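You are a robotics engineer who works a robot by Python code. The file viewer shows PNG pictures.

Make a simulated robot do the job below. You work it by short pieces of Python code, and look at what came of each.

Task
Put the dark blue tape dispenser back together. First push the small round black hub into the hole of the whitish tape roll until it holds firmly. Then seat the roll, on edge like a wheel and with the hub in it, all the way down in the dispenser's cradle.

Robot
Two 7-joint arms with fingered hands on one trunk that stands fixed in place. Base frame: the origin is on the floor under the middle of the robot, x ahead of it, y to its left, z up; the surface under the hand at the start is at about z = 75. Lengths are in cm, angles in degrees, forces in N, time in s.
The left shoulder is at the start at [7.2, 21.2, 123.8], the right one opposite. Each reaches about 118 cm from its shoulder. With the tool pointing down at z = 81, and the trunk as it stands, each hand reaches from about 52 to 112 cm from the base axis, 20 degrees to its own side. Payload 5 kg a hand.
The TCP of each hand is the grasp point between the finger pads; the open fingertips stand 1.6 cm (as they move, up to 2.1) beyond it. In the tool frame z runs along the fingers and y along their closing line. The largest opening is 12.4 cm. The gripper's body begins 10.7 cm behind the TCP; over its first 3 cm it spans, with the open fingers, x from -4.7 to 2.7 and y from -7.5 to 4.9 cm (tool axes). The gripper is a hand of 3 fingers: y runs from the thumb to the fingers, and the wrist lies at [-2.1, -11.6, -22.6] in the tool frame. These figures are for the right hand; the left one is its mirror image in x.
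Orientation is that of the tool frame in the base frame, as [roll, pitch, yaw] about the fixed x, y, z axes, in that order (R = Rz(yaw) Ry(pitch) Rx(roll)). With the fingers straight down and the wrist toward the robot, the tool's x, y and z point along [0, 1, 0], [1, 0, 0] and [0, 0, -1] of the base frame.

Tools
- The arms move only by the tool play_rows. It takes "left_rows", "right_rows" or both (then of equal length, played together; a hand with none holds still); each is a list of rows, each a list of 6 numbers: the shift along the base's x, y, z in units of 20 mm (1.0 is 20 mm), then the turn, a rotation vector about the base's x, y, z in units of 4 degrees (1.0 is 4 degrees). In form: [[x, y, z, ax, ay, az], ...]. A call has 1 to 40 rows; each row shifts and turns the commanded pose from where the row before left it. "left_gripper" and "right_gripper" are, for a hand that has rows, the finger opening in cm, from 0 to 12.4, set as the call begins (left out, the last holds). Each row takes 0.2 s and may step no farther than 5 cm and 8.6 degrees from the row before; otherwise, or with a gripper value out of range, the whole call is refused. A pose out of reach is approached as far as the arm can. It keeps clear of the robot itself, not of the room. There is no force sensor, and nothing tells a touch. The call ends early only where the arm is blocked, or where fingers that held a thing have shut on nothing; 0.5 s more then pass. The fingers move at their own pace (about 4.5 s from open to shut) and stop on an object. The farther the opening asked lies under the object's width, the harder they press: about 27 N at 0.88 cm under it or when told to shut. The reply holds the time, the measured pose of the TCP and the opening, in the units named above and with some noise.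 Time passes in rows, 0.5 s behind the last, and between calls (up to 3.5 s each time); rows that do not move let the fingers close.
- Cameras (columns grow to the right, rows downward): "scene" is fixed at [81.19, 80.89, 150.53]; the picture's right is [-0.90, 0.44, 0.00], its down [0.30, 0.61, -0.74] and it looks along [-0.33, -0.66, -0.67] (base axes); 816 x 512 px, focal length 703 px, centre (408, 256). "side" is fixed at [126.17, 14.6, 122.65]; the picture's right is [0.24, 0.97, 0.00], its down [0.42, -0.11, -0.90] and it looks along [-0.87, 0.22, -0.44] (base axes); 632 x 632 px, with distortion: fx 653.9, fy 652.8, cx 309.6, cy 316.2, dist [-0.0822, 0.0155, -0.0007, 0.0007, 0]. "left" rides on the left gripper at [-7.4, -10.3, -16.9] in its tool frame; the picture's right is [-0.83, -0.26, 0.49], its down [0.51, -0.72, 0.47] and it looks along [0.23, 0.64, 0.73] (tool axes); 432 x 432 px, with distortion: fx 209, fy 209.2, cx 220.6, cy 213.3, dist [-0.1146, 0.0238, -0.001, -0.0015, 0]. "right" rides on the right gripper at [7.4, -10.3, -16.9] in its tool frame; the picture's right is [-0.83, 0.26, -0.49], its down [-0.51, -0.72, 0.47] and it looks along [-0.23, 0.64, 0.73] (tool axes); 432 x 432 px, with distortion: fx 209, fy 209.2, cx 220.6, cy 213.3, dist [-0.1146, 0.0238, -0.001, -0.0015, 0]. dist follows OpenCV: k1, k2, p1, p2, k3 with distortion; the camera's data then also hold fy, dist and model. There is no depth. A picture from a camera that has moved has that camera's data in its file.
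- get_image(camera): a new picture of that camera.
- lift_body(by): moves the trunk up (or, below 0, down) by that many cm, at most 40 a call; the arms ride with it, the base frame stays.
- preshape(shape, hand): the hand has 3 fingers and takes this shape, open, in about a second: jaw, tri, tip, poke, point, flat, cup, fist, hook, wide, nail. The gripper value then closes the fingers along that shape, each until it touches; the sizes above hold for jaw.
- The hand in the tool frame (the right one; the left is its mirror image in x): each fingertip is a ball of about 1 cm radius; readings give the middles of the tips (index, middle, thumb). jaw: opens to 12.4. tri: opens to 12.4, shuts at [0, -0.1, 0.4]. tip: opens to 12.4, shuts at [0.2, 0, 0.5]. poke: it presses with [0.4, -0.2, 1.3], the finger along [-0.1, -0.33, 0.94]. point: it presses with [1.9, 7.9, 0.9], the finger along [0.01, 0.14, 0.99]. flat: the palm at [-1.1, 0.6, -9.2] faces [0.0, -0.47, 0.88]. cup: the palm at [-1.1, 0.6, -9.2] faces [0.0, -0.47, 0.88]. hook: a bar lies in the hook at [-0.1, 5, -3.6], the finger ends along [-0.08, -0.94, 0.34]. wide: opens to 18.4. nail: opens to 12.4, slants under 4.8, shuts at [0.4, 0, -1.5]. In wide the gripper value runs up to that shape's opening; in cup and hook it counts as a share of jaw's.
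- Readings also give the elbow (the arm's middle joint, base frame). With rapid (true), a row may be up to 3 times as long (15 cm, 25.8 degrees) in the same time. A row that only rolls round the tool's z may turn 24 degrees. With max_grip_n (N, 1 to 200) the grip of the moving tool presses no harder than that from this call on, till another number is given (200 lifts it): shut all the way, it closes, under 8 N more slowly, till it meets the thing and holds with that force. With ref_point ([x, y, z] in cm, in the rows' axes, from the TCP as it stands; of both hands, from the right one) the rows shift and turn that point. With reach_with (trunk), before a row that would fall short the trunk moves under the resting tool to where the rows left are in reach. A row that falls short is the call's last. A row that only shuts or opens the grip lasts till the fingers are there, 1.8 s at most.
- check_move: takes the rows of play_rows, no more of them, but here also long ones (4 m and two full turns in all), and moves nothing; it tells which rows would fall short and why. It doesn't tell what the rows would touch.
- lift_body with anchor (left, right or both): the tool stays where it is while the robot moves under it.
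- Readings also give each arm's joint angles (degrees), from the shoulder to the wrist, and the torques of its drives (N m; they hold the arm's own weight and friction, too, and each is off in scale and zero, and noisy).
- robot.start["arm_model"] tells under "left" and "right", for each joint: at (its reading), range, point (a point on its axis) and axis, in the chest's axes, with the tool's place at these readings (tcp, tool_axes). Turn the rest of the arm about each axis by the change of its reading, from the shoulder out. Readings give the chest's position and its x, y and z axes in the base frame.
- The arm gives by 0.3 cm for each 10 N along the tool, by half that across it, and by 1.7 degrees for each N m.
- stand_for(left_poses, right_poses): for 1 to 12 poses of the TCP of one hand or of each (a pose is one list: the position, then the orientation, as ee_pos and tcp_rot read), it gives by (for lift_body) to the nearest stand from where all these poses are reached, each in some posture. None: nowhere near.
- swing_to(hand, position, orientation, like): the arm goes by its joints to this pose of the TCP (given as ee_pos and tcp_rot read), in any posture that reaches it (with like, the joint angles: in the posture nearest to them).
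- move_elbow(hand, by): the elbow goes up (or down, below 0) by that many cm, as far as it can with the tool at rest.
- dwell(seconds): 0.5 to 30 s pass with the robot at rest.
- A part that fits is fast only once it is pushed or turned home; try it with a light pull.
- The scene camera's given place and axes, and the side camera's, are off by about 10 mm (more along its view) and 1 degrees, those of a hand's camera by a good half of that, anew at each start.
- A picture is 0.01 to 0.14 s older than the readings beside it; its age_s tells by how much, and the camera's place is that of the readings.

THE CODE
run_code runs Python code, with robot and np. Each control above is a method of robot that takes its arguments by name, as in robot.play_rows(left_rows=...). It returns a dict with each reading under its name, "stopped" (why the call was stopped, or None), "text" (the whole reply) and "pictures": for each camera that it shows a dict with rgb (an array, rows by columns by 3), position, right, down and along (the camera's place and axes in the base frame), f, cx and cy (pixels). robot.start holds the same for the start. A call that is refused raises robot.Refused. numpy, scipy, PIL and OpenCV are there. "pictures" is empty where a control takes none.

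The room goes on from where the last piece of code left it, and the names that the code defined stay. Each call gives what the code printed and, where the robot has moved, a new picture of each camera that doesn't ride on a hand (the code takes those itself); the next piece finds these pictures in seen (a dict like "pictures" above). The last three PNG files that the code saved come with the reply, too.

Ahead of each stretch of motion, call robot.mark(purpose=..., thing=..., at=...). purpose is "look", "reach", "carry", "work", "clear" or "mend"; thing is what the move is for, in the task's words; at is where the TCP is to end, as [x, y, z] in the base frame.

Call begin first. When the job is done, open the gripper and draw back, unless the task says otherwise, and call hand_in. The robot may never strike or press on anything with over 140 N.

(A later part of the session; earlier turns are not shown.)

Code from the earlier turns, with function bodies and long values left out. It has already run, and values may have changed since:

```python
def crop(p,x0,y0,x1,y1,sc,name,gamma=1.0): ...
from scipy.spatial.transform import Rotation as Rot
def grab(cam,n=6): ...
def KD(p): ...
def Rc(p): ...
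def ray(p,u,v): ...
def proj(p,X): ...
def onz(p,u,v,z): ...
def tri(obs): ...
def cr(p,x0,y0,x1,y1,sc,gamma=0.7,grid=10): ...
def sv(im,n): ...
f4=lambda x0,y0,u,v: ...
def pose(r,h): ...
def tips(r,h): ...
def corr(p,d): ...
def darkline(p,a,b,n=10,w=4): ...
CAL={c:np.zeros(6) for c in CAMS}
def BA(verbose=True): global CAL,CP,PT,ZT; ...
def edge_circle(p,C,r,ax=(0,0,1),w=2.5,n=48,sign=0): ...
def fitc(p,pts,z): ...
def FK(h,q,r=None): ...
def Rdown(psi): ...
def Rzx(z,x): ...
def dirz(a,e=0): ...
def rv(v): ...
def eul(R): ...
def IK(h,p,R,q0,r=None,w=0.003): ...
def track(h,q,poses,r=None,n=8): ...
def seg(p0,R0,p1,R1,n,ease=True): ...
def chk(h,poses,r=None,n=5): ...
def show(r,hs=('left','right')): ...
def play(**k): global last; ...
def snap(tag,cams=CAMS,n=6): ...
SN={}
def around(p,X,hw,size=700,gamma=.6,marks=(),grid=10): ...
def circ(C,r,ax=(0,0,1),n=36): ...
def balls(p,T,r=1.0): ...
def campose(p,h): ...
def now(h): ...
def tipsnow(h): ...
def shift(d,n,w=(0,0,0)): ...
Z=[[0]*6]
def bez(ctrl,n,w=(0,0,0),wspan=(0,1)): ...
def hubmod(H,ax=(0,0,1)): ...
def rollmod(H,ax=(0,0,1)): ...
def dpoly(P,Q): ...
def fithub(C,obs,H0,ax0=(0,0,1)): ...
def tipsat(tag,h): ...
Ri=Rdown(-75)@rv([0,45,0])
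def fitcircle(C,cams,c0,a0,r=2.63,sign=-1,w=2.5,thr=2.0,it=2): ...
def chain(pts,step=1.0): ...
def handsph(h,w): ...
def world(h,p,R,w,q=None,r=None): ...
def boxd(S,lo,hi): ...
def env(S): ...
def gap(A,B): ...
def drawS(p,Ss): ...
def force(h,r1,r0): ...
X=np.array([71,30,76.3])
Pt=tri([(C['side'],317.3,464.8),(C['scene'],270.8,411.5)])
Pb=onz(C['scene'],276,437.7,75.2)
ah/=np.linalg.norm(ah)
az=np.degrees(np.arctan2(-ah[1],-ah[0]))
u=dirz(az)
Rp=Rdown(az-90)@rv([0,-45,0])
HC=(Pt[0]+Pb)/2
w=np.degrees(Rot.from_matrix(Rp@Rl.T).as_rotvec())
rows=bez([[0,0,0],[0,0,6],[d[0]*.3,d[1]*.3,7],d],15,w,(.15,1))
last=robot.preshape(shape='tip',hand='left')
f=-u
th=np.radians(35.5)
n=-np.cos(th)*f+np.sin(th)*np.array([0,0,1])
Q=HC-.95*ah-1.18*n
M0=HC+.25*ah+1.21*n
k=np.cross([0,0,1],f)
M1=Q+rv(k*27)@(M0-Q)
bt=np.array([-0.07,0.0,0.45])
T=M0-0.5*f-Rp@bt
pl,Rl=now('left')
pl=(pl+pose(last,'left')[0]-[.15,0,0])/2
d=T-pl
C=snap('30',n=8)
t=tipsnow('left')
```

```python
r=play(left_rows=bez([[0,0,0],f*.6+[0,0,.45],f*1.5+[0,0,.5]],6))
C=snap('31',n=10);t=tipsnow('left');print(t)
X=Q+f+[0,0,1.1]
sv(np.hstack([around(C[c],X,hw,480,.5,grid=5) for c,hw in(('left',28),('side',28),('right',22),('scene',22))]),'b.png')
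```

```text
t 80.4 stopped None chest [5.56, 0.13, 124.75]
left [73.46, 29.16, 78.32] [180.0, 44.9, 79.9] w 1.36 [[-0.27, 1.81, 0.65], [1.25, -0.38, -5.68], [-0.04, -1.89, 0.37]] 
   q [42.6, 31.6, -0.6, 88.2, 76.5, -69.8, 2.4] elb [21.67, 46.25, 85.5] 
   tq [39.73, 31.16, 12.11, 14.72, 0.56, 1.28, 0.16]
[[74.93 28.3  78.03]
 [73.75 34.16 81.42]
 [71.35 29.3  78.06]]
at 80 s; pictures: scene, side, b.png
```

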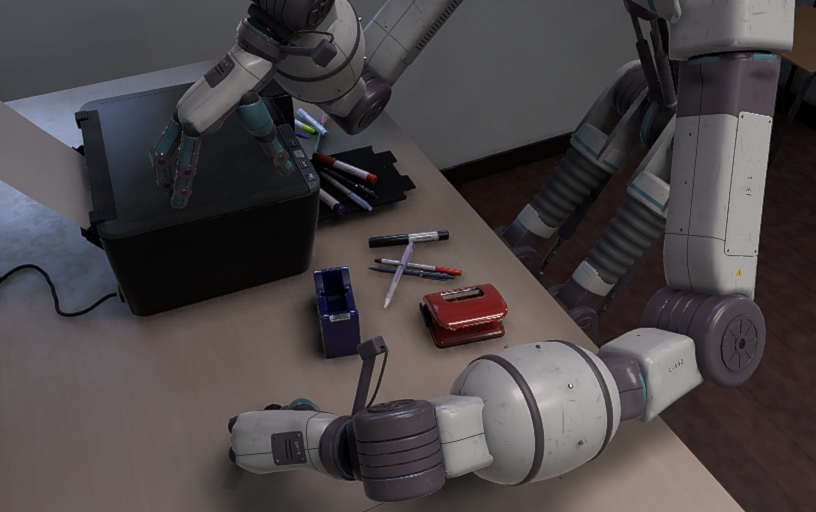

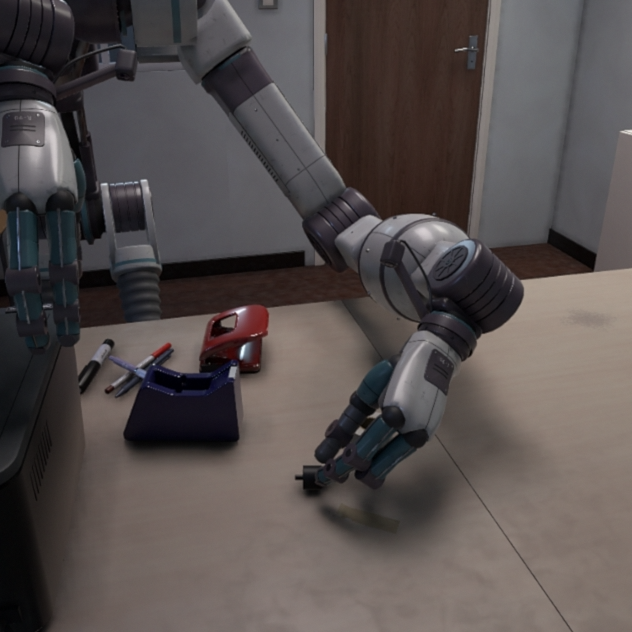

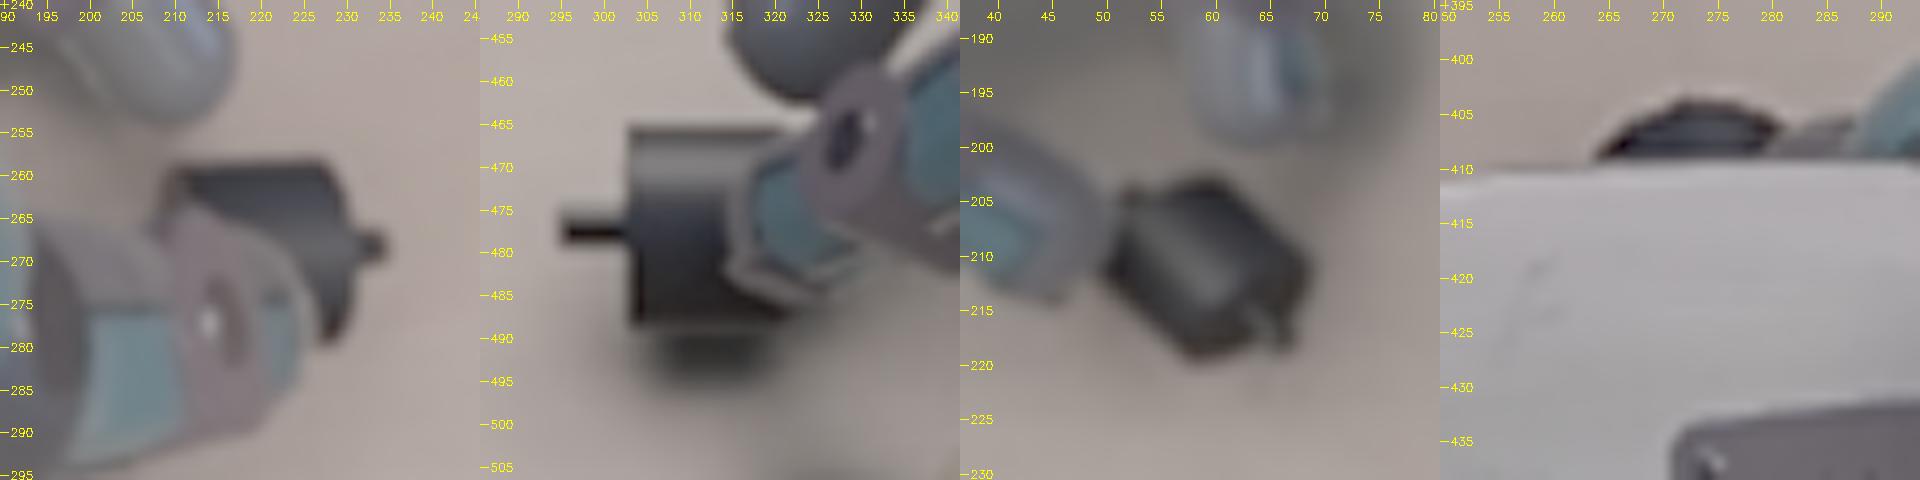

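```python
Fc=onz(C['side'],302.8,477.4,76.3);print(Fc,onz(C['side'],295,477.4,76.3),onz(C['right'],66.3,217.8,76.3),onz(C['right'],51.8,204.2,76.3))
u=dirz(76);HC=Fc+.95*u;Rp=Rdown(76-90)@rv([0,-45,0])
T=HC+0.47*u-Rp@[-0.12,0.05,0.45]
pl,Rl=now('left');pl=(pl+pose(last,'left')[0]-[.15,0,0])/2;d=T-pl;w=np.degrees(Rot.from_matrix(Rp@Rl.T).as_rotvec());print(d,w)
r=play(left_rows=bez([[0,0,0],d*[.6,.6,0],d*[1,1,.2],d],7,w),left_gripper=3.1)
C=snap('32');pl,Rl=now('left');print(pl,eul(Rl));t=tipsnow('left');rel=(t-HC)@np.c_[u,Rp[:,1],[0,0,1]];print(rel)
sv(np.hstack([around(C[c],HC,hw,640,.55,marks=[(hubmod(HC+.95*u,u),(255,0,0)),(balls(C[c],t),(0,255,0))]) for c,hw in(('left',35),('side',35),('right',30))]),'a.png')
```

```text
[72.64 26.64 76.3 ] [72.43 25.84 76.3 ] [72.47 25.8  76.3 ] [73.28 29.19 76.3 ]
[-0.26 -0.78 -1.77] [ 0.11 -0.02 -3.89]
t 82.3 stopped None chest [5.53, 0.13, 124.75]
left [73.27, 28.45, 76.62] [-179.8, 44.9, 76.6] w 2.78 [[-0.16, 2.56, 0.6], [1.25, -0.38, -5.68], [-0.05, -2.58, 0.36]] 
   q [43.7, 31.0, -2.1, 85.2, 78.1, -71.2, -1.8] elb [22.46, 45.94, 85.36] 
   tq [40.12, 31.93, 11.42, 14.92, 0.37, 0.86, -0.1]
[73.04 28.52 76.53] [-179.61   44.88   76.72]
[[ 0.45  2.5  -0.1 ]
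 [ 5.86 -0.46  3.37]
 [ 0.66 -2.64  0.02]]
at 82 s; pictures: scene, side, a.png
```

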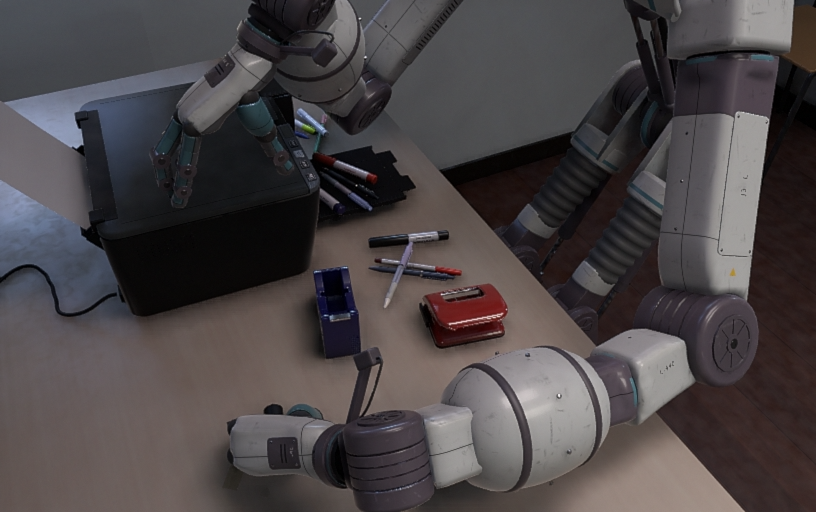

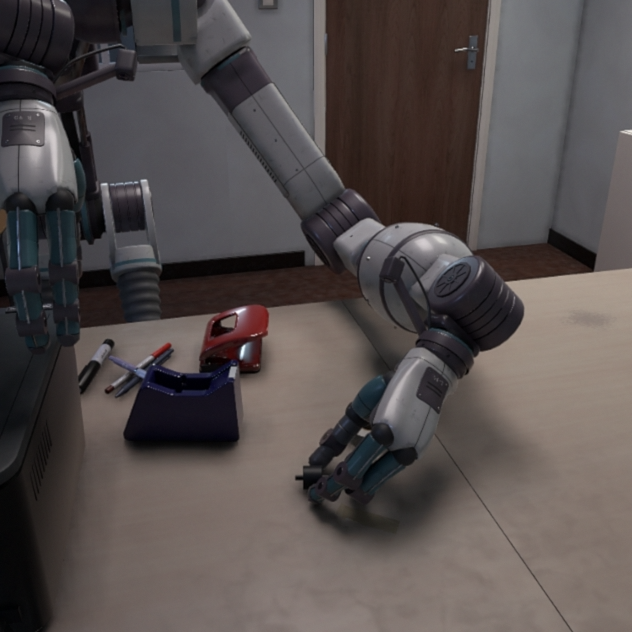

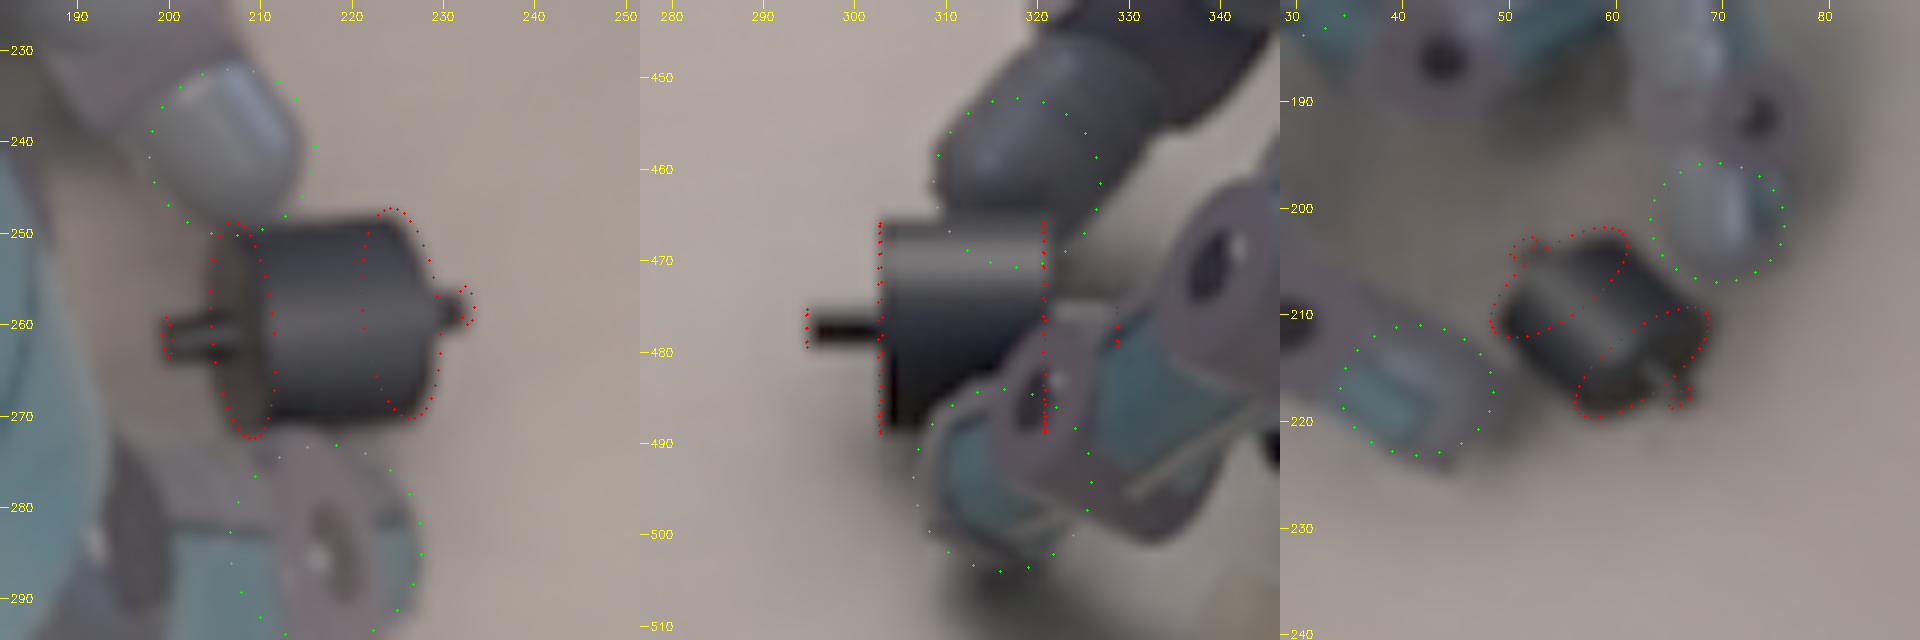

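```python
r=play(left_rows=[list(np.r_[-.11*u,0,0,0])]+Z*4,left_gripper=1.8,max_grip_n=12)
C=snap('33');pl,Rl=now('left');t=tipsnow('left');print((t-HC)@np.c_[u,Rp[:,1],[0,0,1]])
sv(np.hstack([around(C[c],HC,hw,640,.55,marks=[(hubmod(HC+.95*u,u),(255,0,0)),(balls(C[c],t),(0,255,0))]) for c,hw in(('left',35),('side',35),('right',30))]),'a.png')
C28={c:corr(p,CAL[c]) for c,p in SN['28'][0].items()};C29={c:corr(p,CAL[c]) for c,p in SN['29'][0].items()}
ROLL=onz(C29['side'],371,423.5,76.97);pts,st=edge_circle(C29['side'],ROLL,1.26,sign=1);ROLL[:2]=fitc(C29['side'],pts,76.97)[:2];print(ROLL)
```

```text
t 83.8 stopped None chest [5.53, 0.13, 124.75]
left [73.18, 28.11, 76.55] [-179.6, 44.9, 76.7] w 1.92 [[-0.13, 1.78, 0.54], [1.32, -0.47, -6.74], [-0.08, -2.28, 0.38]] 
   q [43.6, 30.9, -2.2, 85.5, 77.9, -71.1, -1.5] elb [22.26, 45.65, 85.34] 
   tq [39.75, 29.38, 10.34, 13.69, 0.07, 1.04, -0.13]
[[ 0.3   1.91 -0.04]
 [ 6.45 -0.37  4.1 ]
 [ 0.42 -2.15  0.05]]
[65.97 36.36 76.97]
at 84 s; pictures: scene, side, a.png
```

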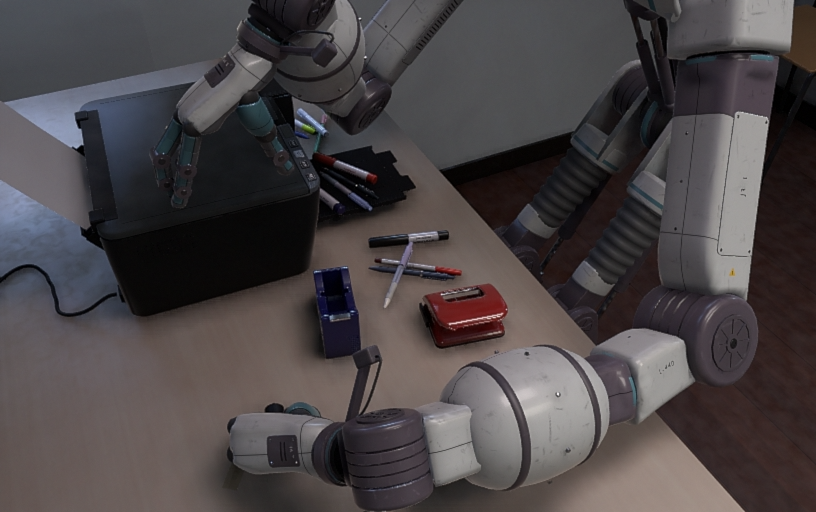

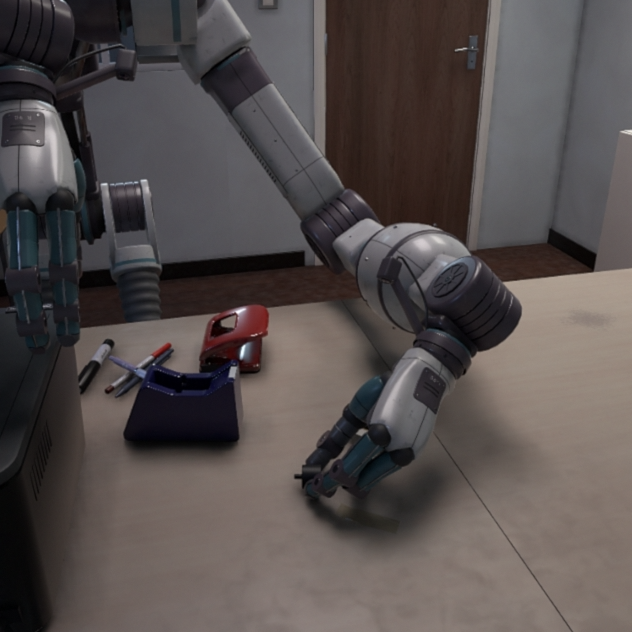

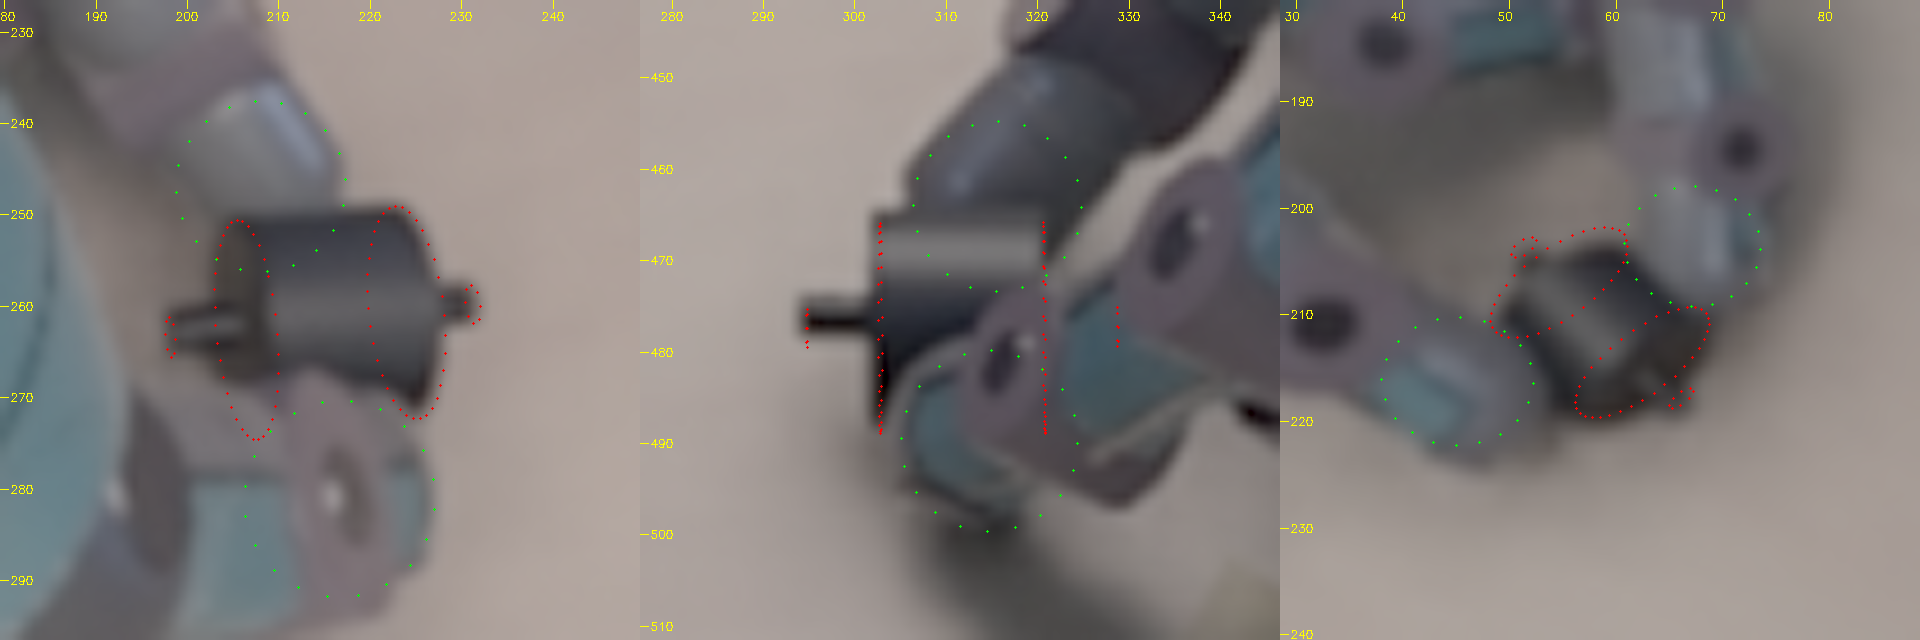

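```python
def est(h):
    a,R=now(h);return (a+pose(last,h)[0]-([.15,0,0] if h=='left' else [0,0,0]))/2,R
pl,Rl=est('left');T=ROLL+[0,0,2.5]-[.30,.12,.19];d=T-pl;w=np.degrees(Rot.from_matrix(Ri@Rl.T).as_rotvec());print(T,np.linalg.norm(w))
rows=bez([[0,0,0],[0,0,8],d+[0,0,6],d],23,w,(.1,.88))
print(robot.check_move(left_rows=rows)['text'])
robot.mark(purpose='carry',thing='black hub',at=list((T-[0,0,.8]).round(1)))
r=play(left_rows=rows)
C=snap('34',n=10);pl,Rl=est('left');print(pl,eul(Rl));H=pl+[.30,.12,.19];a=np.array([0,0,1.]);print(H)
sv(np.hstack([around(C[c],H-[0,0,dz],hw,640,.5,grid=5,marks=[(hubmod(H,a),(255,0,0)),(rollmod(ROLL),(0,255,0))]) for c,hw,dz in(('left',32,1.5),('side',28,1.3),('scene',25,1.3))]),'a.png')
sv(np.hstack([around(C[c],H-[0,0,dz],hw,640,.5,grid=5) for c,hw,dz in(('left',24,1.5),('side',22,1.3),('scene',20,1.3))]),'b.png')
```

```text
[65.67 36.24 79.28] 105.20233072970177
every row is in reach
left fingertips at the last pose, as now bent (base frame): [[66.4, 34.5, 78.7], [61.9, 35.6, 85.0], [65.4, 38.4, 78.9]]
t 88.8 stopped None chest [5.56, 0.14, 124.78]
left [65.59, 36.15, 79.29] [-179.6, -45.1, 14.6] w 2.04 [[-0.22, 1.87, 0.62], [1.26, -0.45, -6.49], [-0.08, -2.15, 0.35]] 
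   q [20.1, 48.8, -2.0, 116.6, 61.0, -44.7, -74.1] elb [7.11, 57.08, 91.98] 
   tq [21.28, 39.38, 15.76, 12.41, -0.2, 2.04, -0.02]
[65.55 36.28 79.27] [-179.73  -45.13   14.69]
[65.85 36.4  79.46]
at 89 s; pictures: scene, side, a.png, b.png
```

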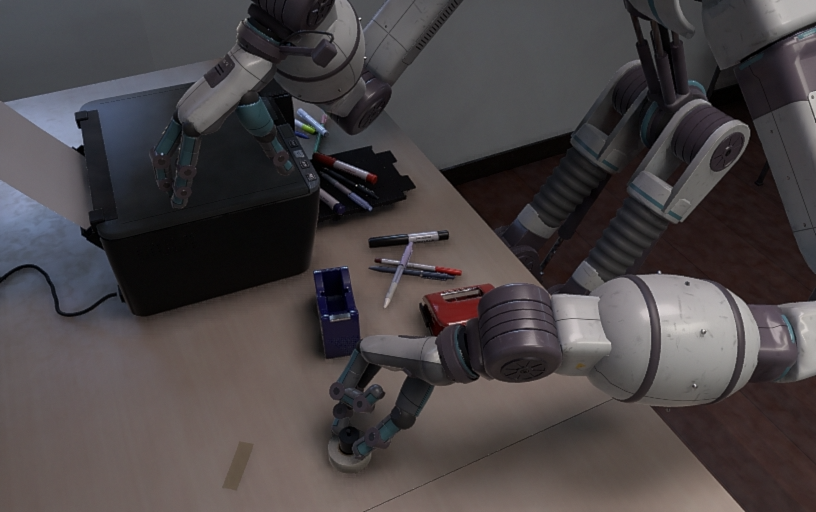

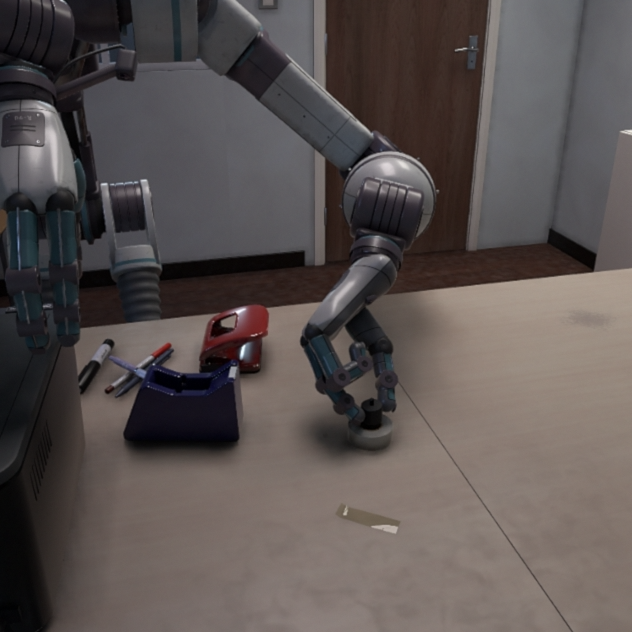

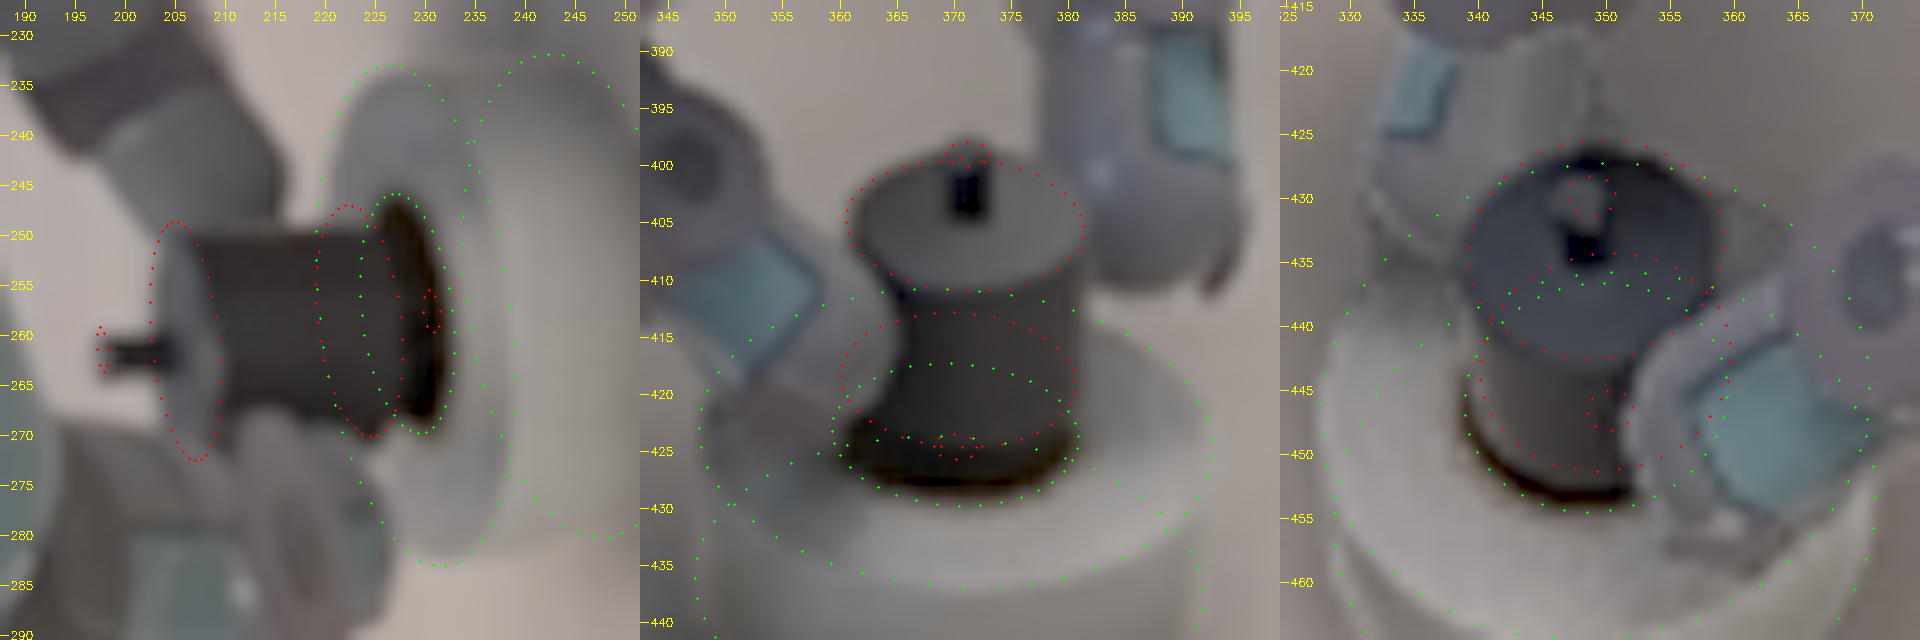

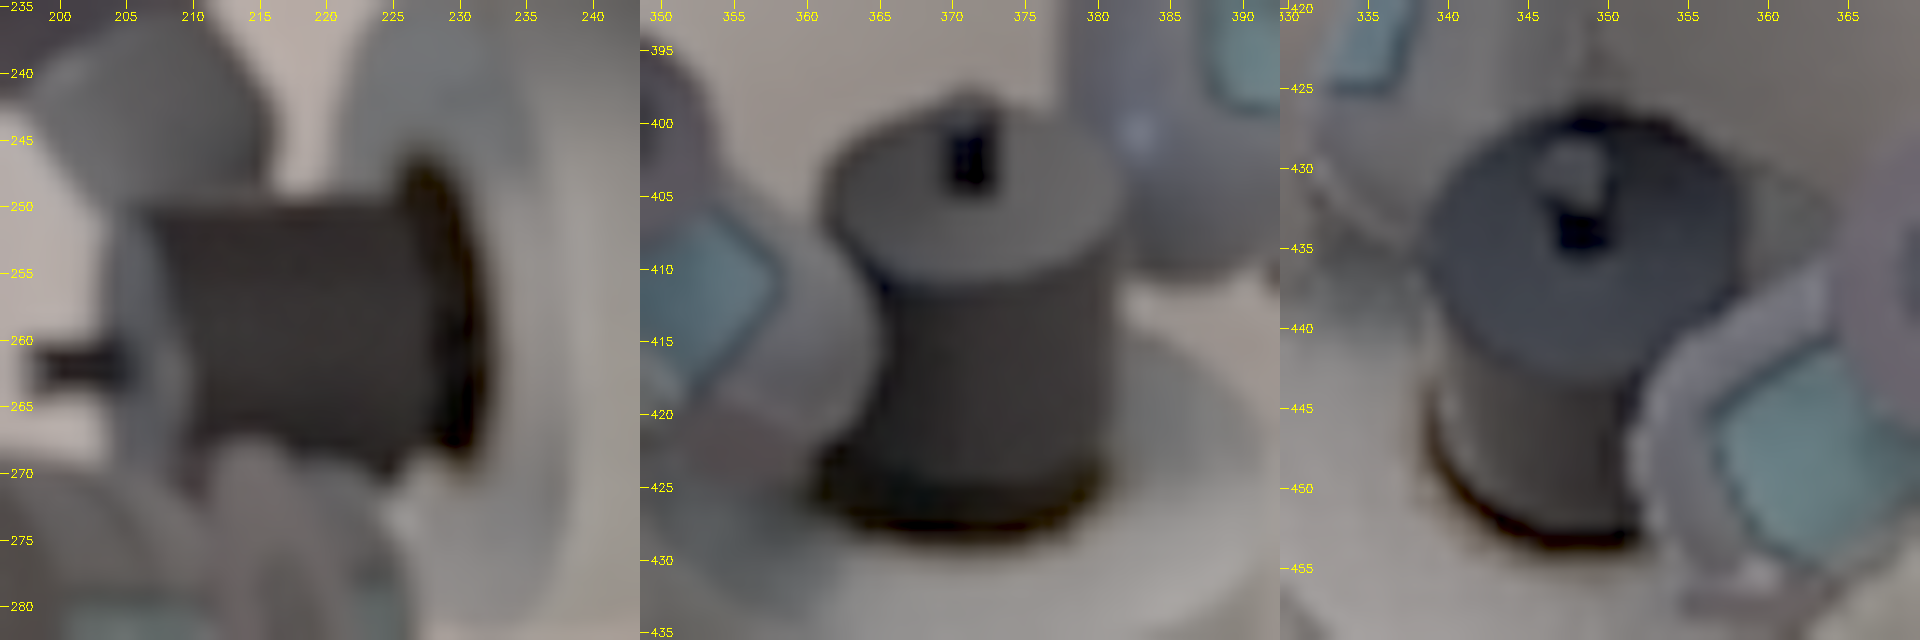

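```python
robot.mark(purpose='work',thing='black hub into the tape roll',at=[65.6,36.2,78.6])
r0=last
r=play(left_rows=shift([0.05,-0.07,-0.68],4));print('F',force('left',r,r0))
C=snap('35',n=6);H=H+[.1,-.02,-.72]
sv(np.hstack([around(C[c],H-[0,0,dz],hw,640,.5,grid=5,marks=[(rollmod(ROLL),(0,255,0))]) for c,hw,dz in(('left',32,1.5),('side',28,1.3),('scene',25,1.3))]),'a.png')
r=play(left_rows=Z*2,left_gripper=2.8)
C=snap('36',n=10)
sv(np.hstack([around(C[c],H-[0,0,dz],hw,640,.5,grid=5,marks=[(rollmod(ROLL),(0,255,0))]) for c,hw,dz in(('left',32,1.5),('side',28,1.3),('scene',25,1.3))]),'b.png')
```

```text
t 89.9 stopped None chest [5.55, 0.14, 124.78]
left [65.74, 36.17, 78.58] [-179.7, -45.1, 14.7] w 2.04 [[-0.22, 1.87, 0.62], [1.26, -0.45, -6.49], [-0.08, -2.15, 0.35]] 
   q [20.2, 48.4, -2.5, 116.1, 60.7, -44.3, -74.4] elb [6.74, 56.99, 91.83] 
   tq [21.0, 37.14, 14.91, 11.34, -0.3, 1.83, 0.14]
F [-2.17  0.71  3.03]
t 91.7 stopped None chest [5.55, 0.14, 124.78]
left [65.88, 36.15, 78.47] [-179.6, -45.1, 14.6] w 2.57 [[-0.1, 2.47, 0.51], [1.18, -0.49, -5.79], [-0.01, -2.45, 0.43]] 
   q [20.2, 48.4, -2.6, 116.1, 60.7, -44.2, -74.5] elb [6.97, 56.88, 91.74] 
   tq [22.36, 39.03, 16.46, 12.62, -0.16, 1.83, 0.22]
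at 92 s; pictures: scene, side, a.png, b.png
```

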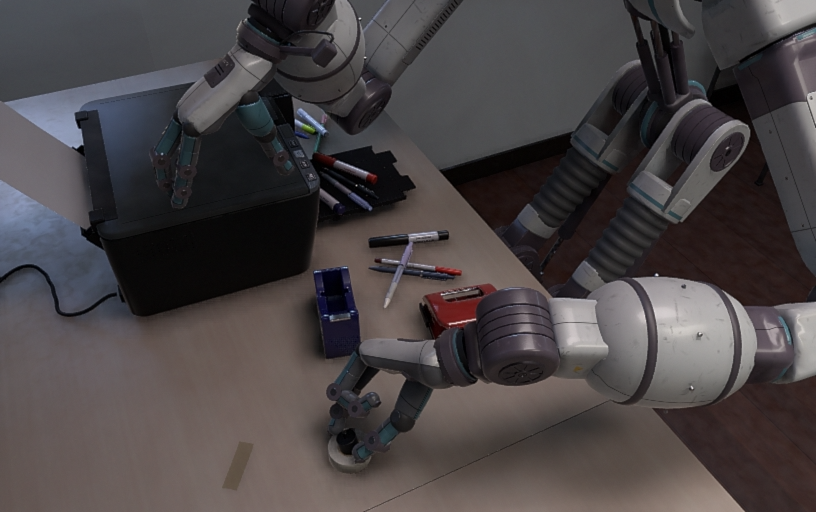

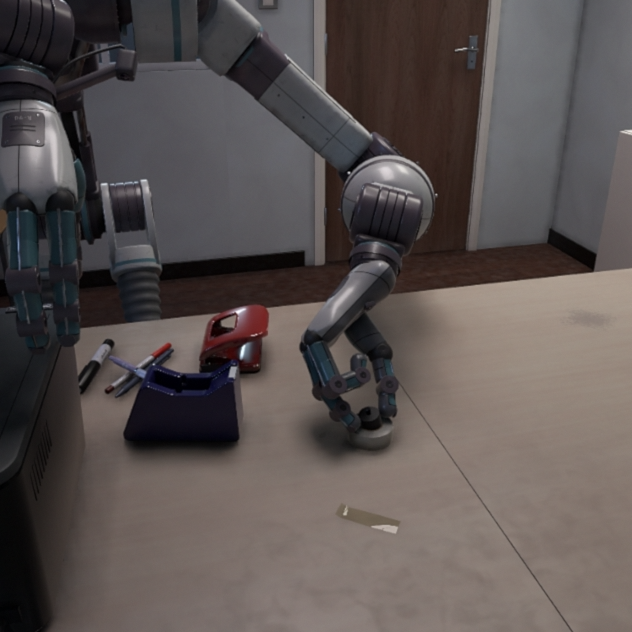

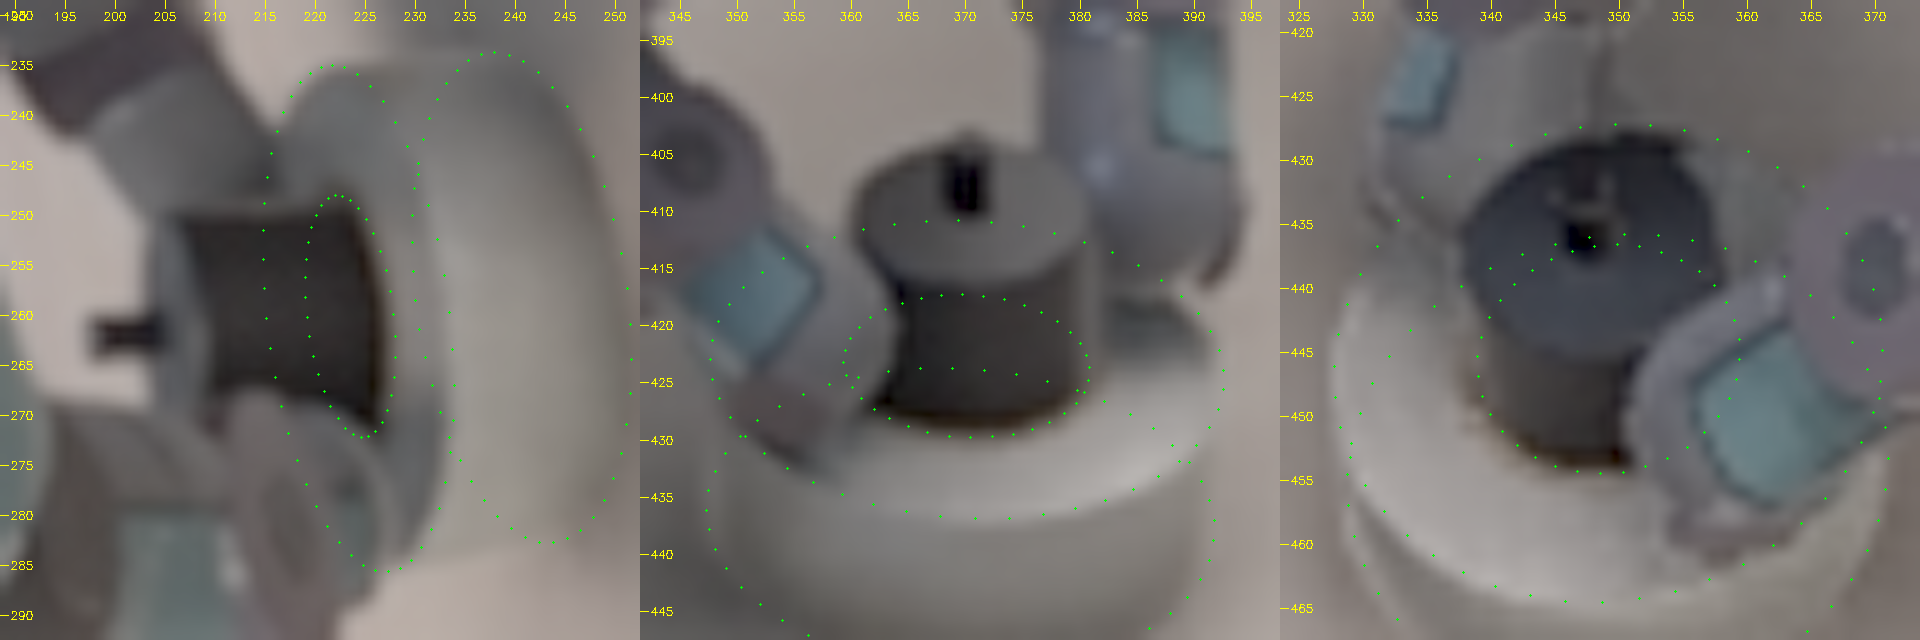

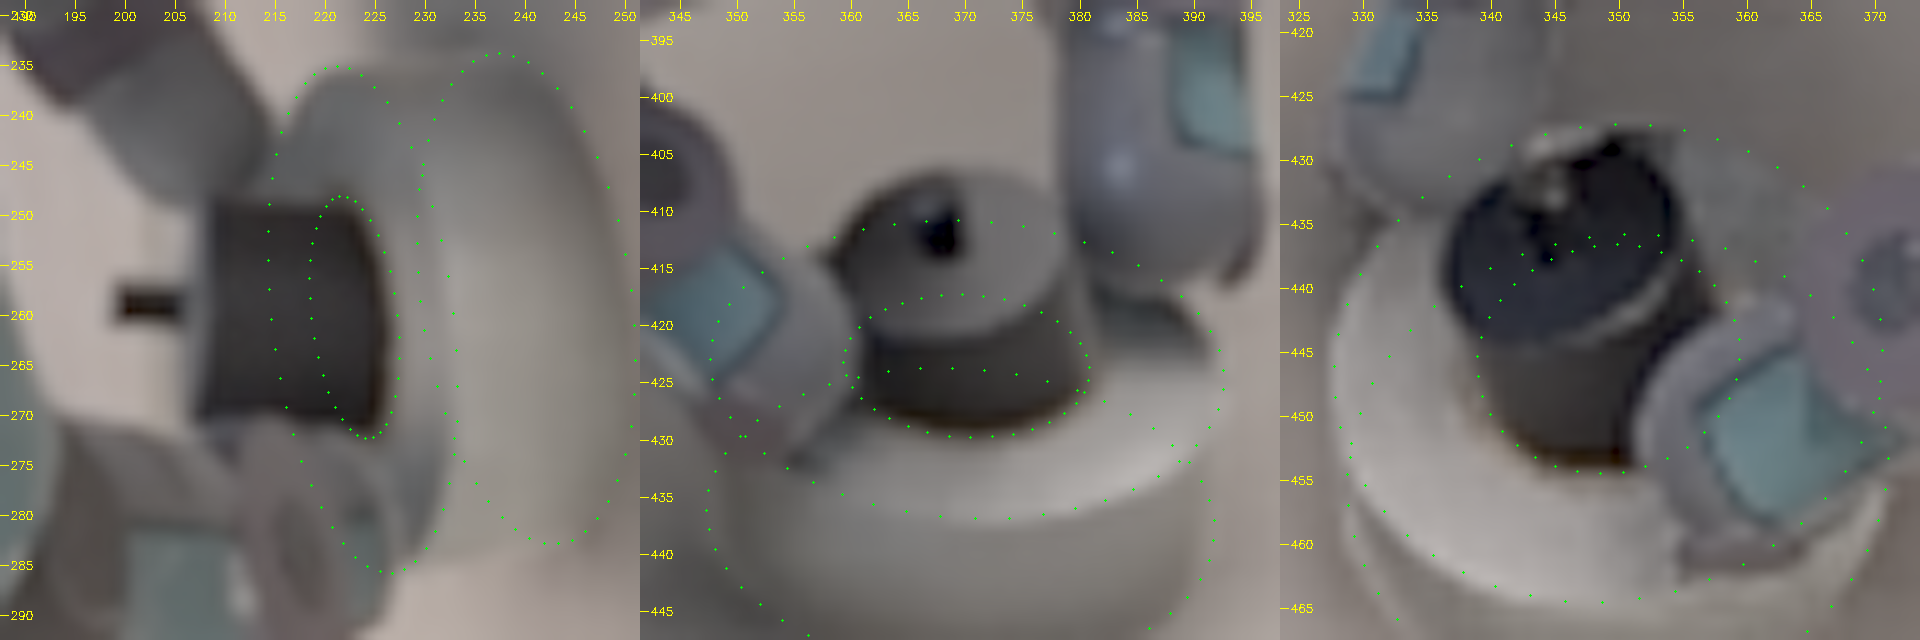

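```python
H,a=fithub(C,{'side':{'c':(368.5,413.5),'pin':(367.2,408.8),'top':[(368,406.3),(378.9,413),(368,421.2),(358.3,414.5)],'sil':[(380.3,421)]},
'scene':{'c':(345.2,436.6),'pin':(343.5,432.3),'top':[(335.9,438),(354.8,434),(349,428.2),(342,444.4)],'sil':[(357,441),(338.8,448)]},
'left':{'c':(206.3,259.2),'pin':(199.7,258.8),'sil':[(212,248.2),(222,248.6),(210,270.8)]}},H)
print(H-1.9*a,ROLL,tipsnow('left'))
sv(np.hstack([around(C[c],H-[0,0,dz],hw,640,.45,grid=5,marks=[(hubmod(H,a),(255,0,0)),(circ(ROLL,1.26),(0,255,0))]) for c,hw,dz in(('left',24,1.2),('side',22,1.3),('scene',20,1.3))]),'b.png')
```

```text
hub top [66.25 35.98 78.6 ] axis [0.129, -0.205, 0.97] tilt 14.0 rms 0.76 [ 0.18 -0.14 -0.01 -0.07  0.11 -0.13]
[66.01 36.37 76.76] [65.97 36.36 76.97] [[66.53 33.94 78.19]
 [62.33 35.85 83.56]
 [65.27 38.69 78.34]]
at 92 s; pictures: b.png
```

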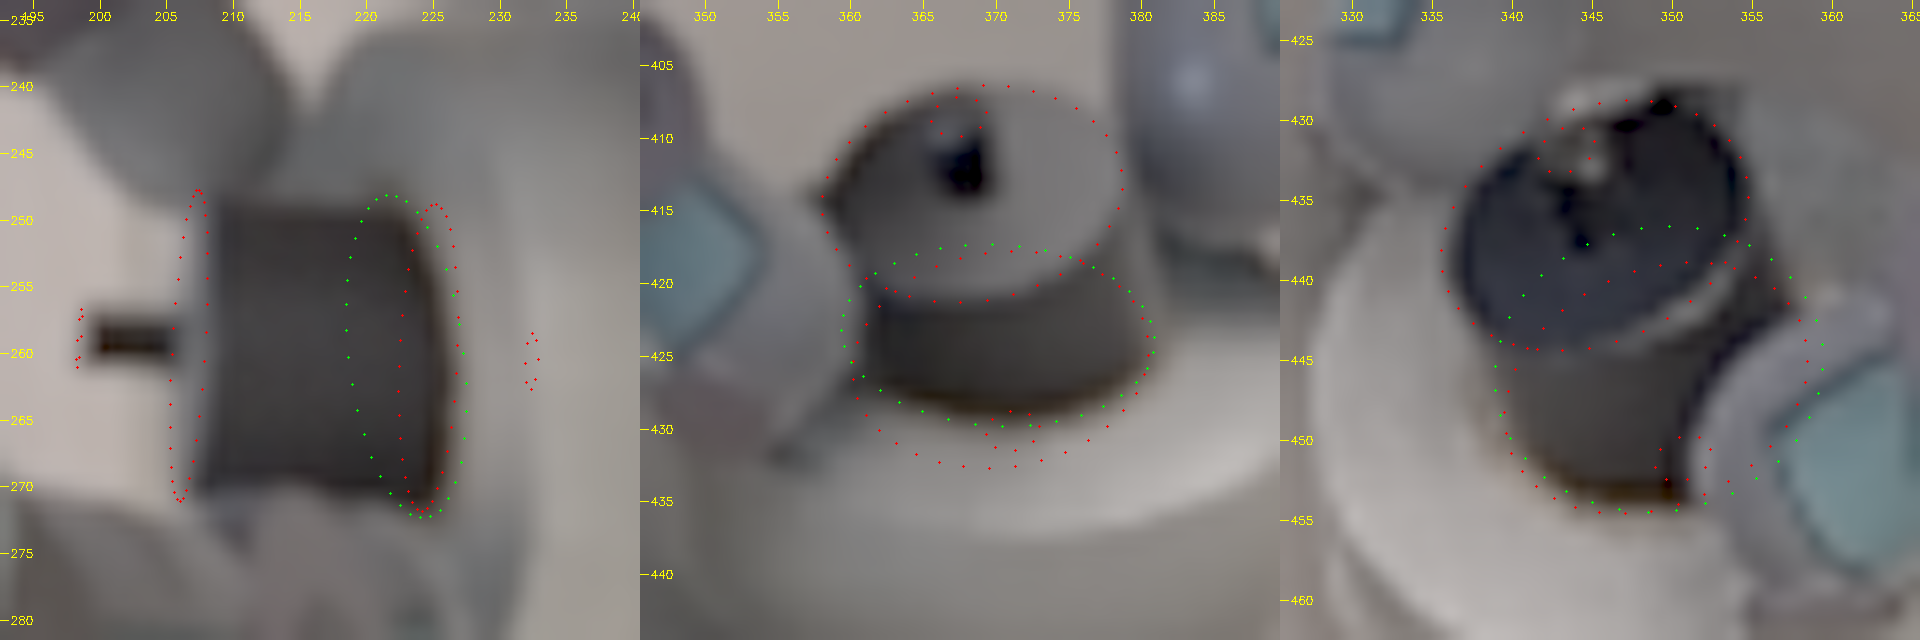

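```python
r=play(left_rows=shift([0.02,0.27,-0.05],2))
C=snap('37',n=10)
sv(np.hstack([around(C[c],H-[0,0,dz],hw,640,.45,grid=5,marks=[(circ(ROLL,1.26),(0,255,0))]) for c,hw,dz in(('left',28,1.2),('side',26,1.3),('scene',24,1.3))]),'b.png')
```

```text
t 92.5 stopped None chest [5.54, 0.14, 124.76]
left [65.86, 36.34, 78.62] [-179.7, -45.1, 14.7] w 2.95 [[-0.18, 2.42, 0.49], [1.12, -0.48, -5.73], [-0.01, -2.45, 0.43]] 
   q [20.0, 48.1, -2.0, 116.0, 61.1, -44.6, -75.1] elb [6.66, 56.59, 91.58] 
   tq [21.89, 38.82, 16.14, 12.6, -0.37, 1.95, 0.28]
at 92 s; pictures: scene, side, b.png
```

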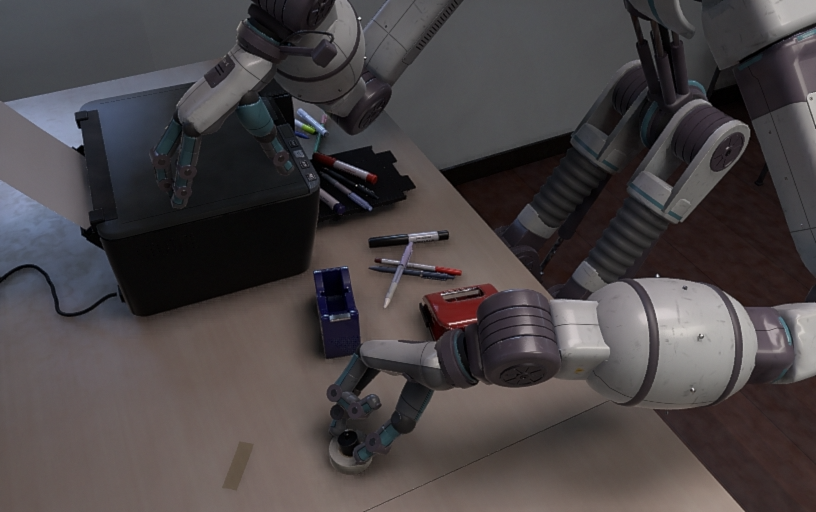

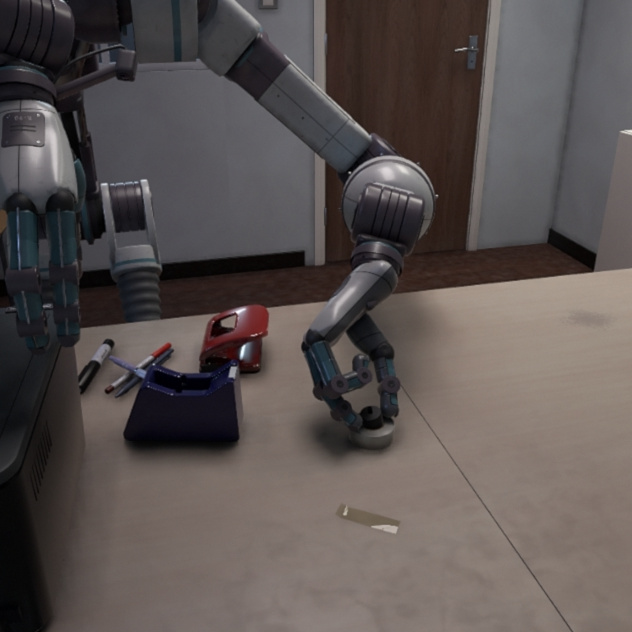

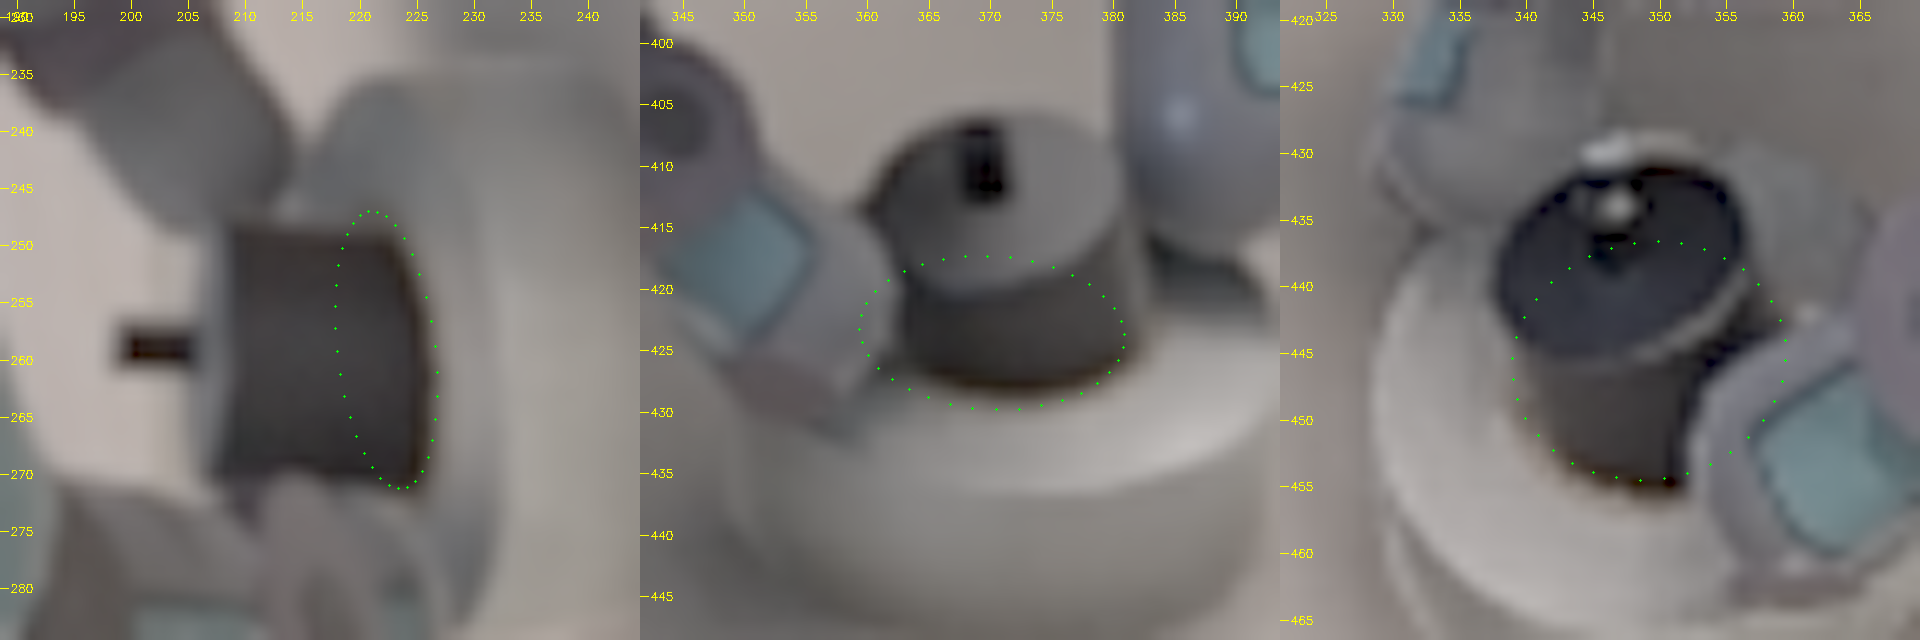

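```python
pl,Rl=est('left');th=pl+Rl@[-0.02,-2.48,0.43];E=np.array([65.59,37.09,80.0]);d=E-th;print(d);r0=last
r=play(left_rows=bez([[0,0,0],[0.05,-.3,2.6],d+[0,0,1.0],d],7)+shift([-.18,.3,-.55],4));print('F',force('left',r,r0))
C=snap('38',n=10);t=tipsnow('left');print(t)
sv(np.hstack([around(C[c],H-[0,0,dz],hw,640,.45,grid=5,marks=[(circ(ROLL,1.26),(0,255,0))]) for c,hw,dz in(('left',32,.7),('side',30,.7),('scene',26,.7))]),'b.png')
```

```text
[ 0.24 -1.73  1.72]
t 94.8 stopped None chest [5.53, 0.12, 124.77]
left [65.99, 34.79, 79.91] [-179.5, -45.0, 14.5] w 3.0 [[-0.18, 2.42, 0.49], [1.12, -0.48, -5.73], [0.11, -2.4, 0.28]] 
   q [21.3, 47.8, -2.8, 117.8, 58.7, -46.1, -72.0] elb [7.46, 56.39, 91.27] 
   tq [19.51, 37.57, 14.02, 11.43, -0.22, 1.29, 0.27]
F [-0.24  1.02  3.98]
[[66.68 32.78 79.44]
 [62.56 34.66 84.76]
 [65.49 37.45 79.82]]
at 95 s; pictures: scene, side, b.png
```

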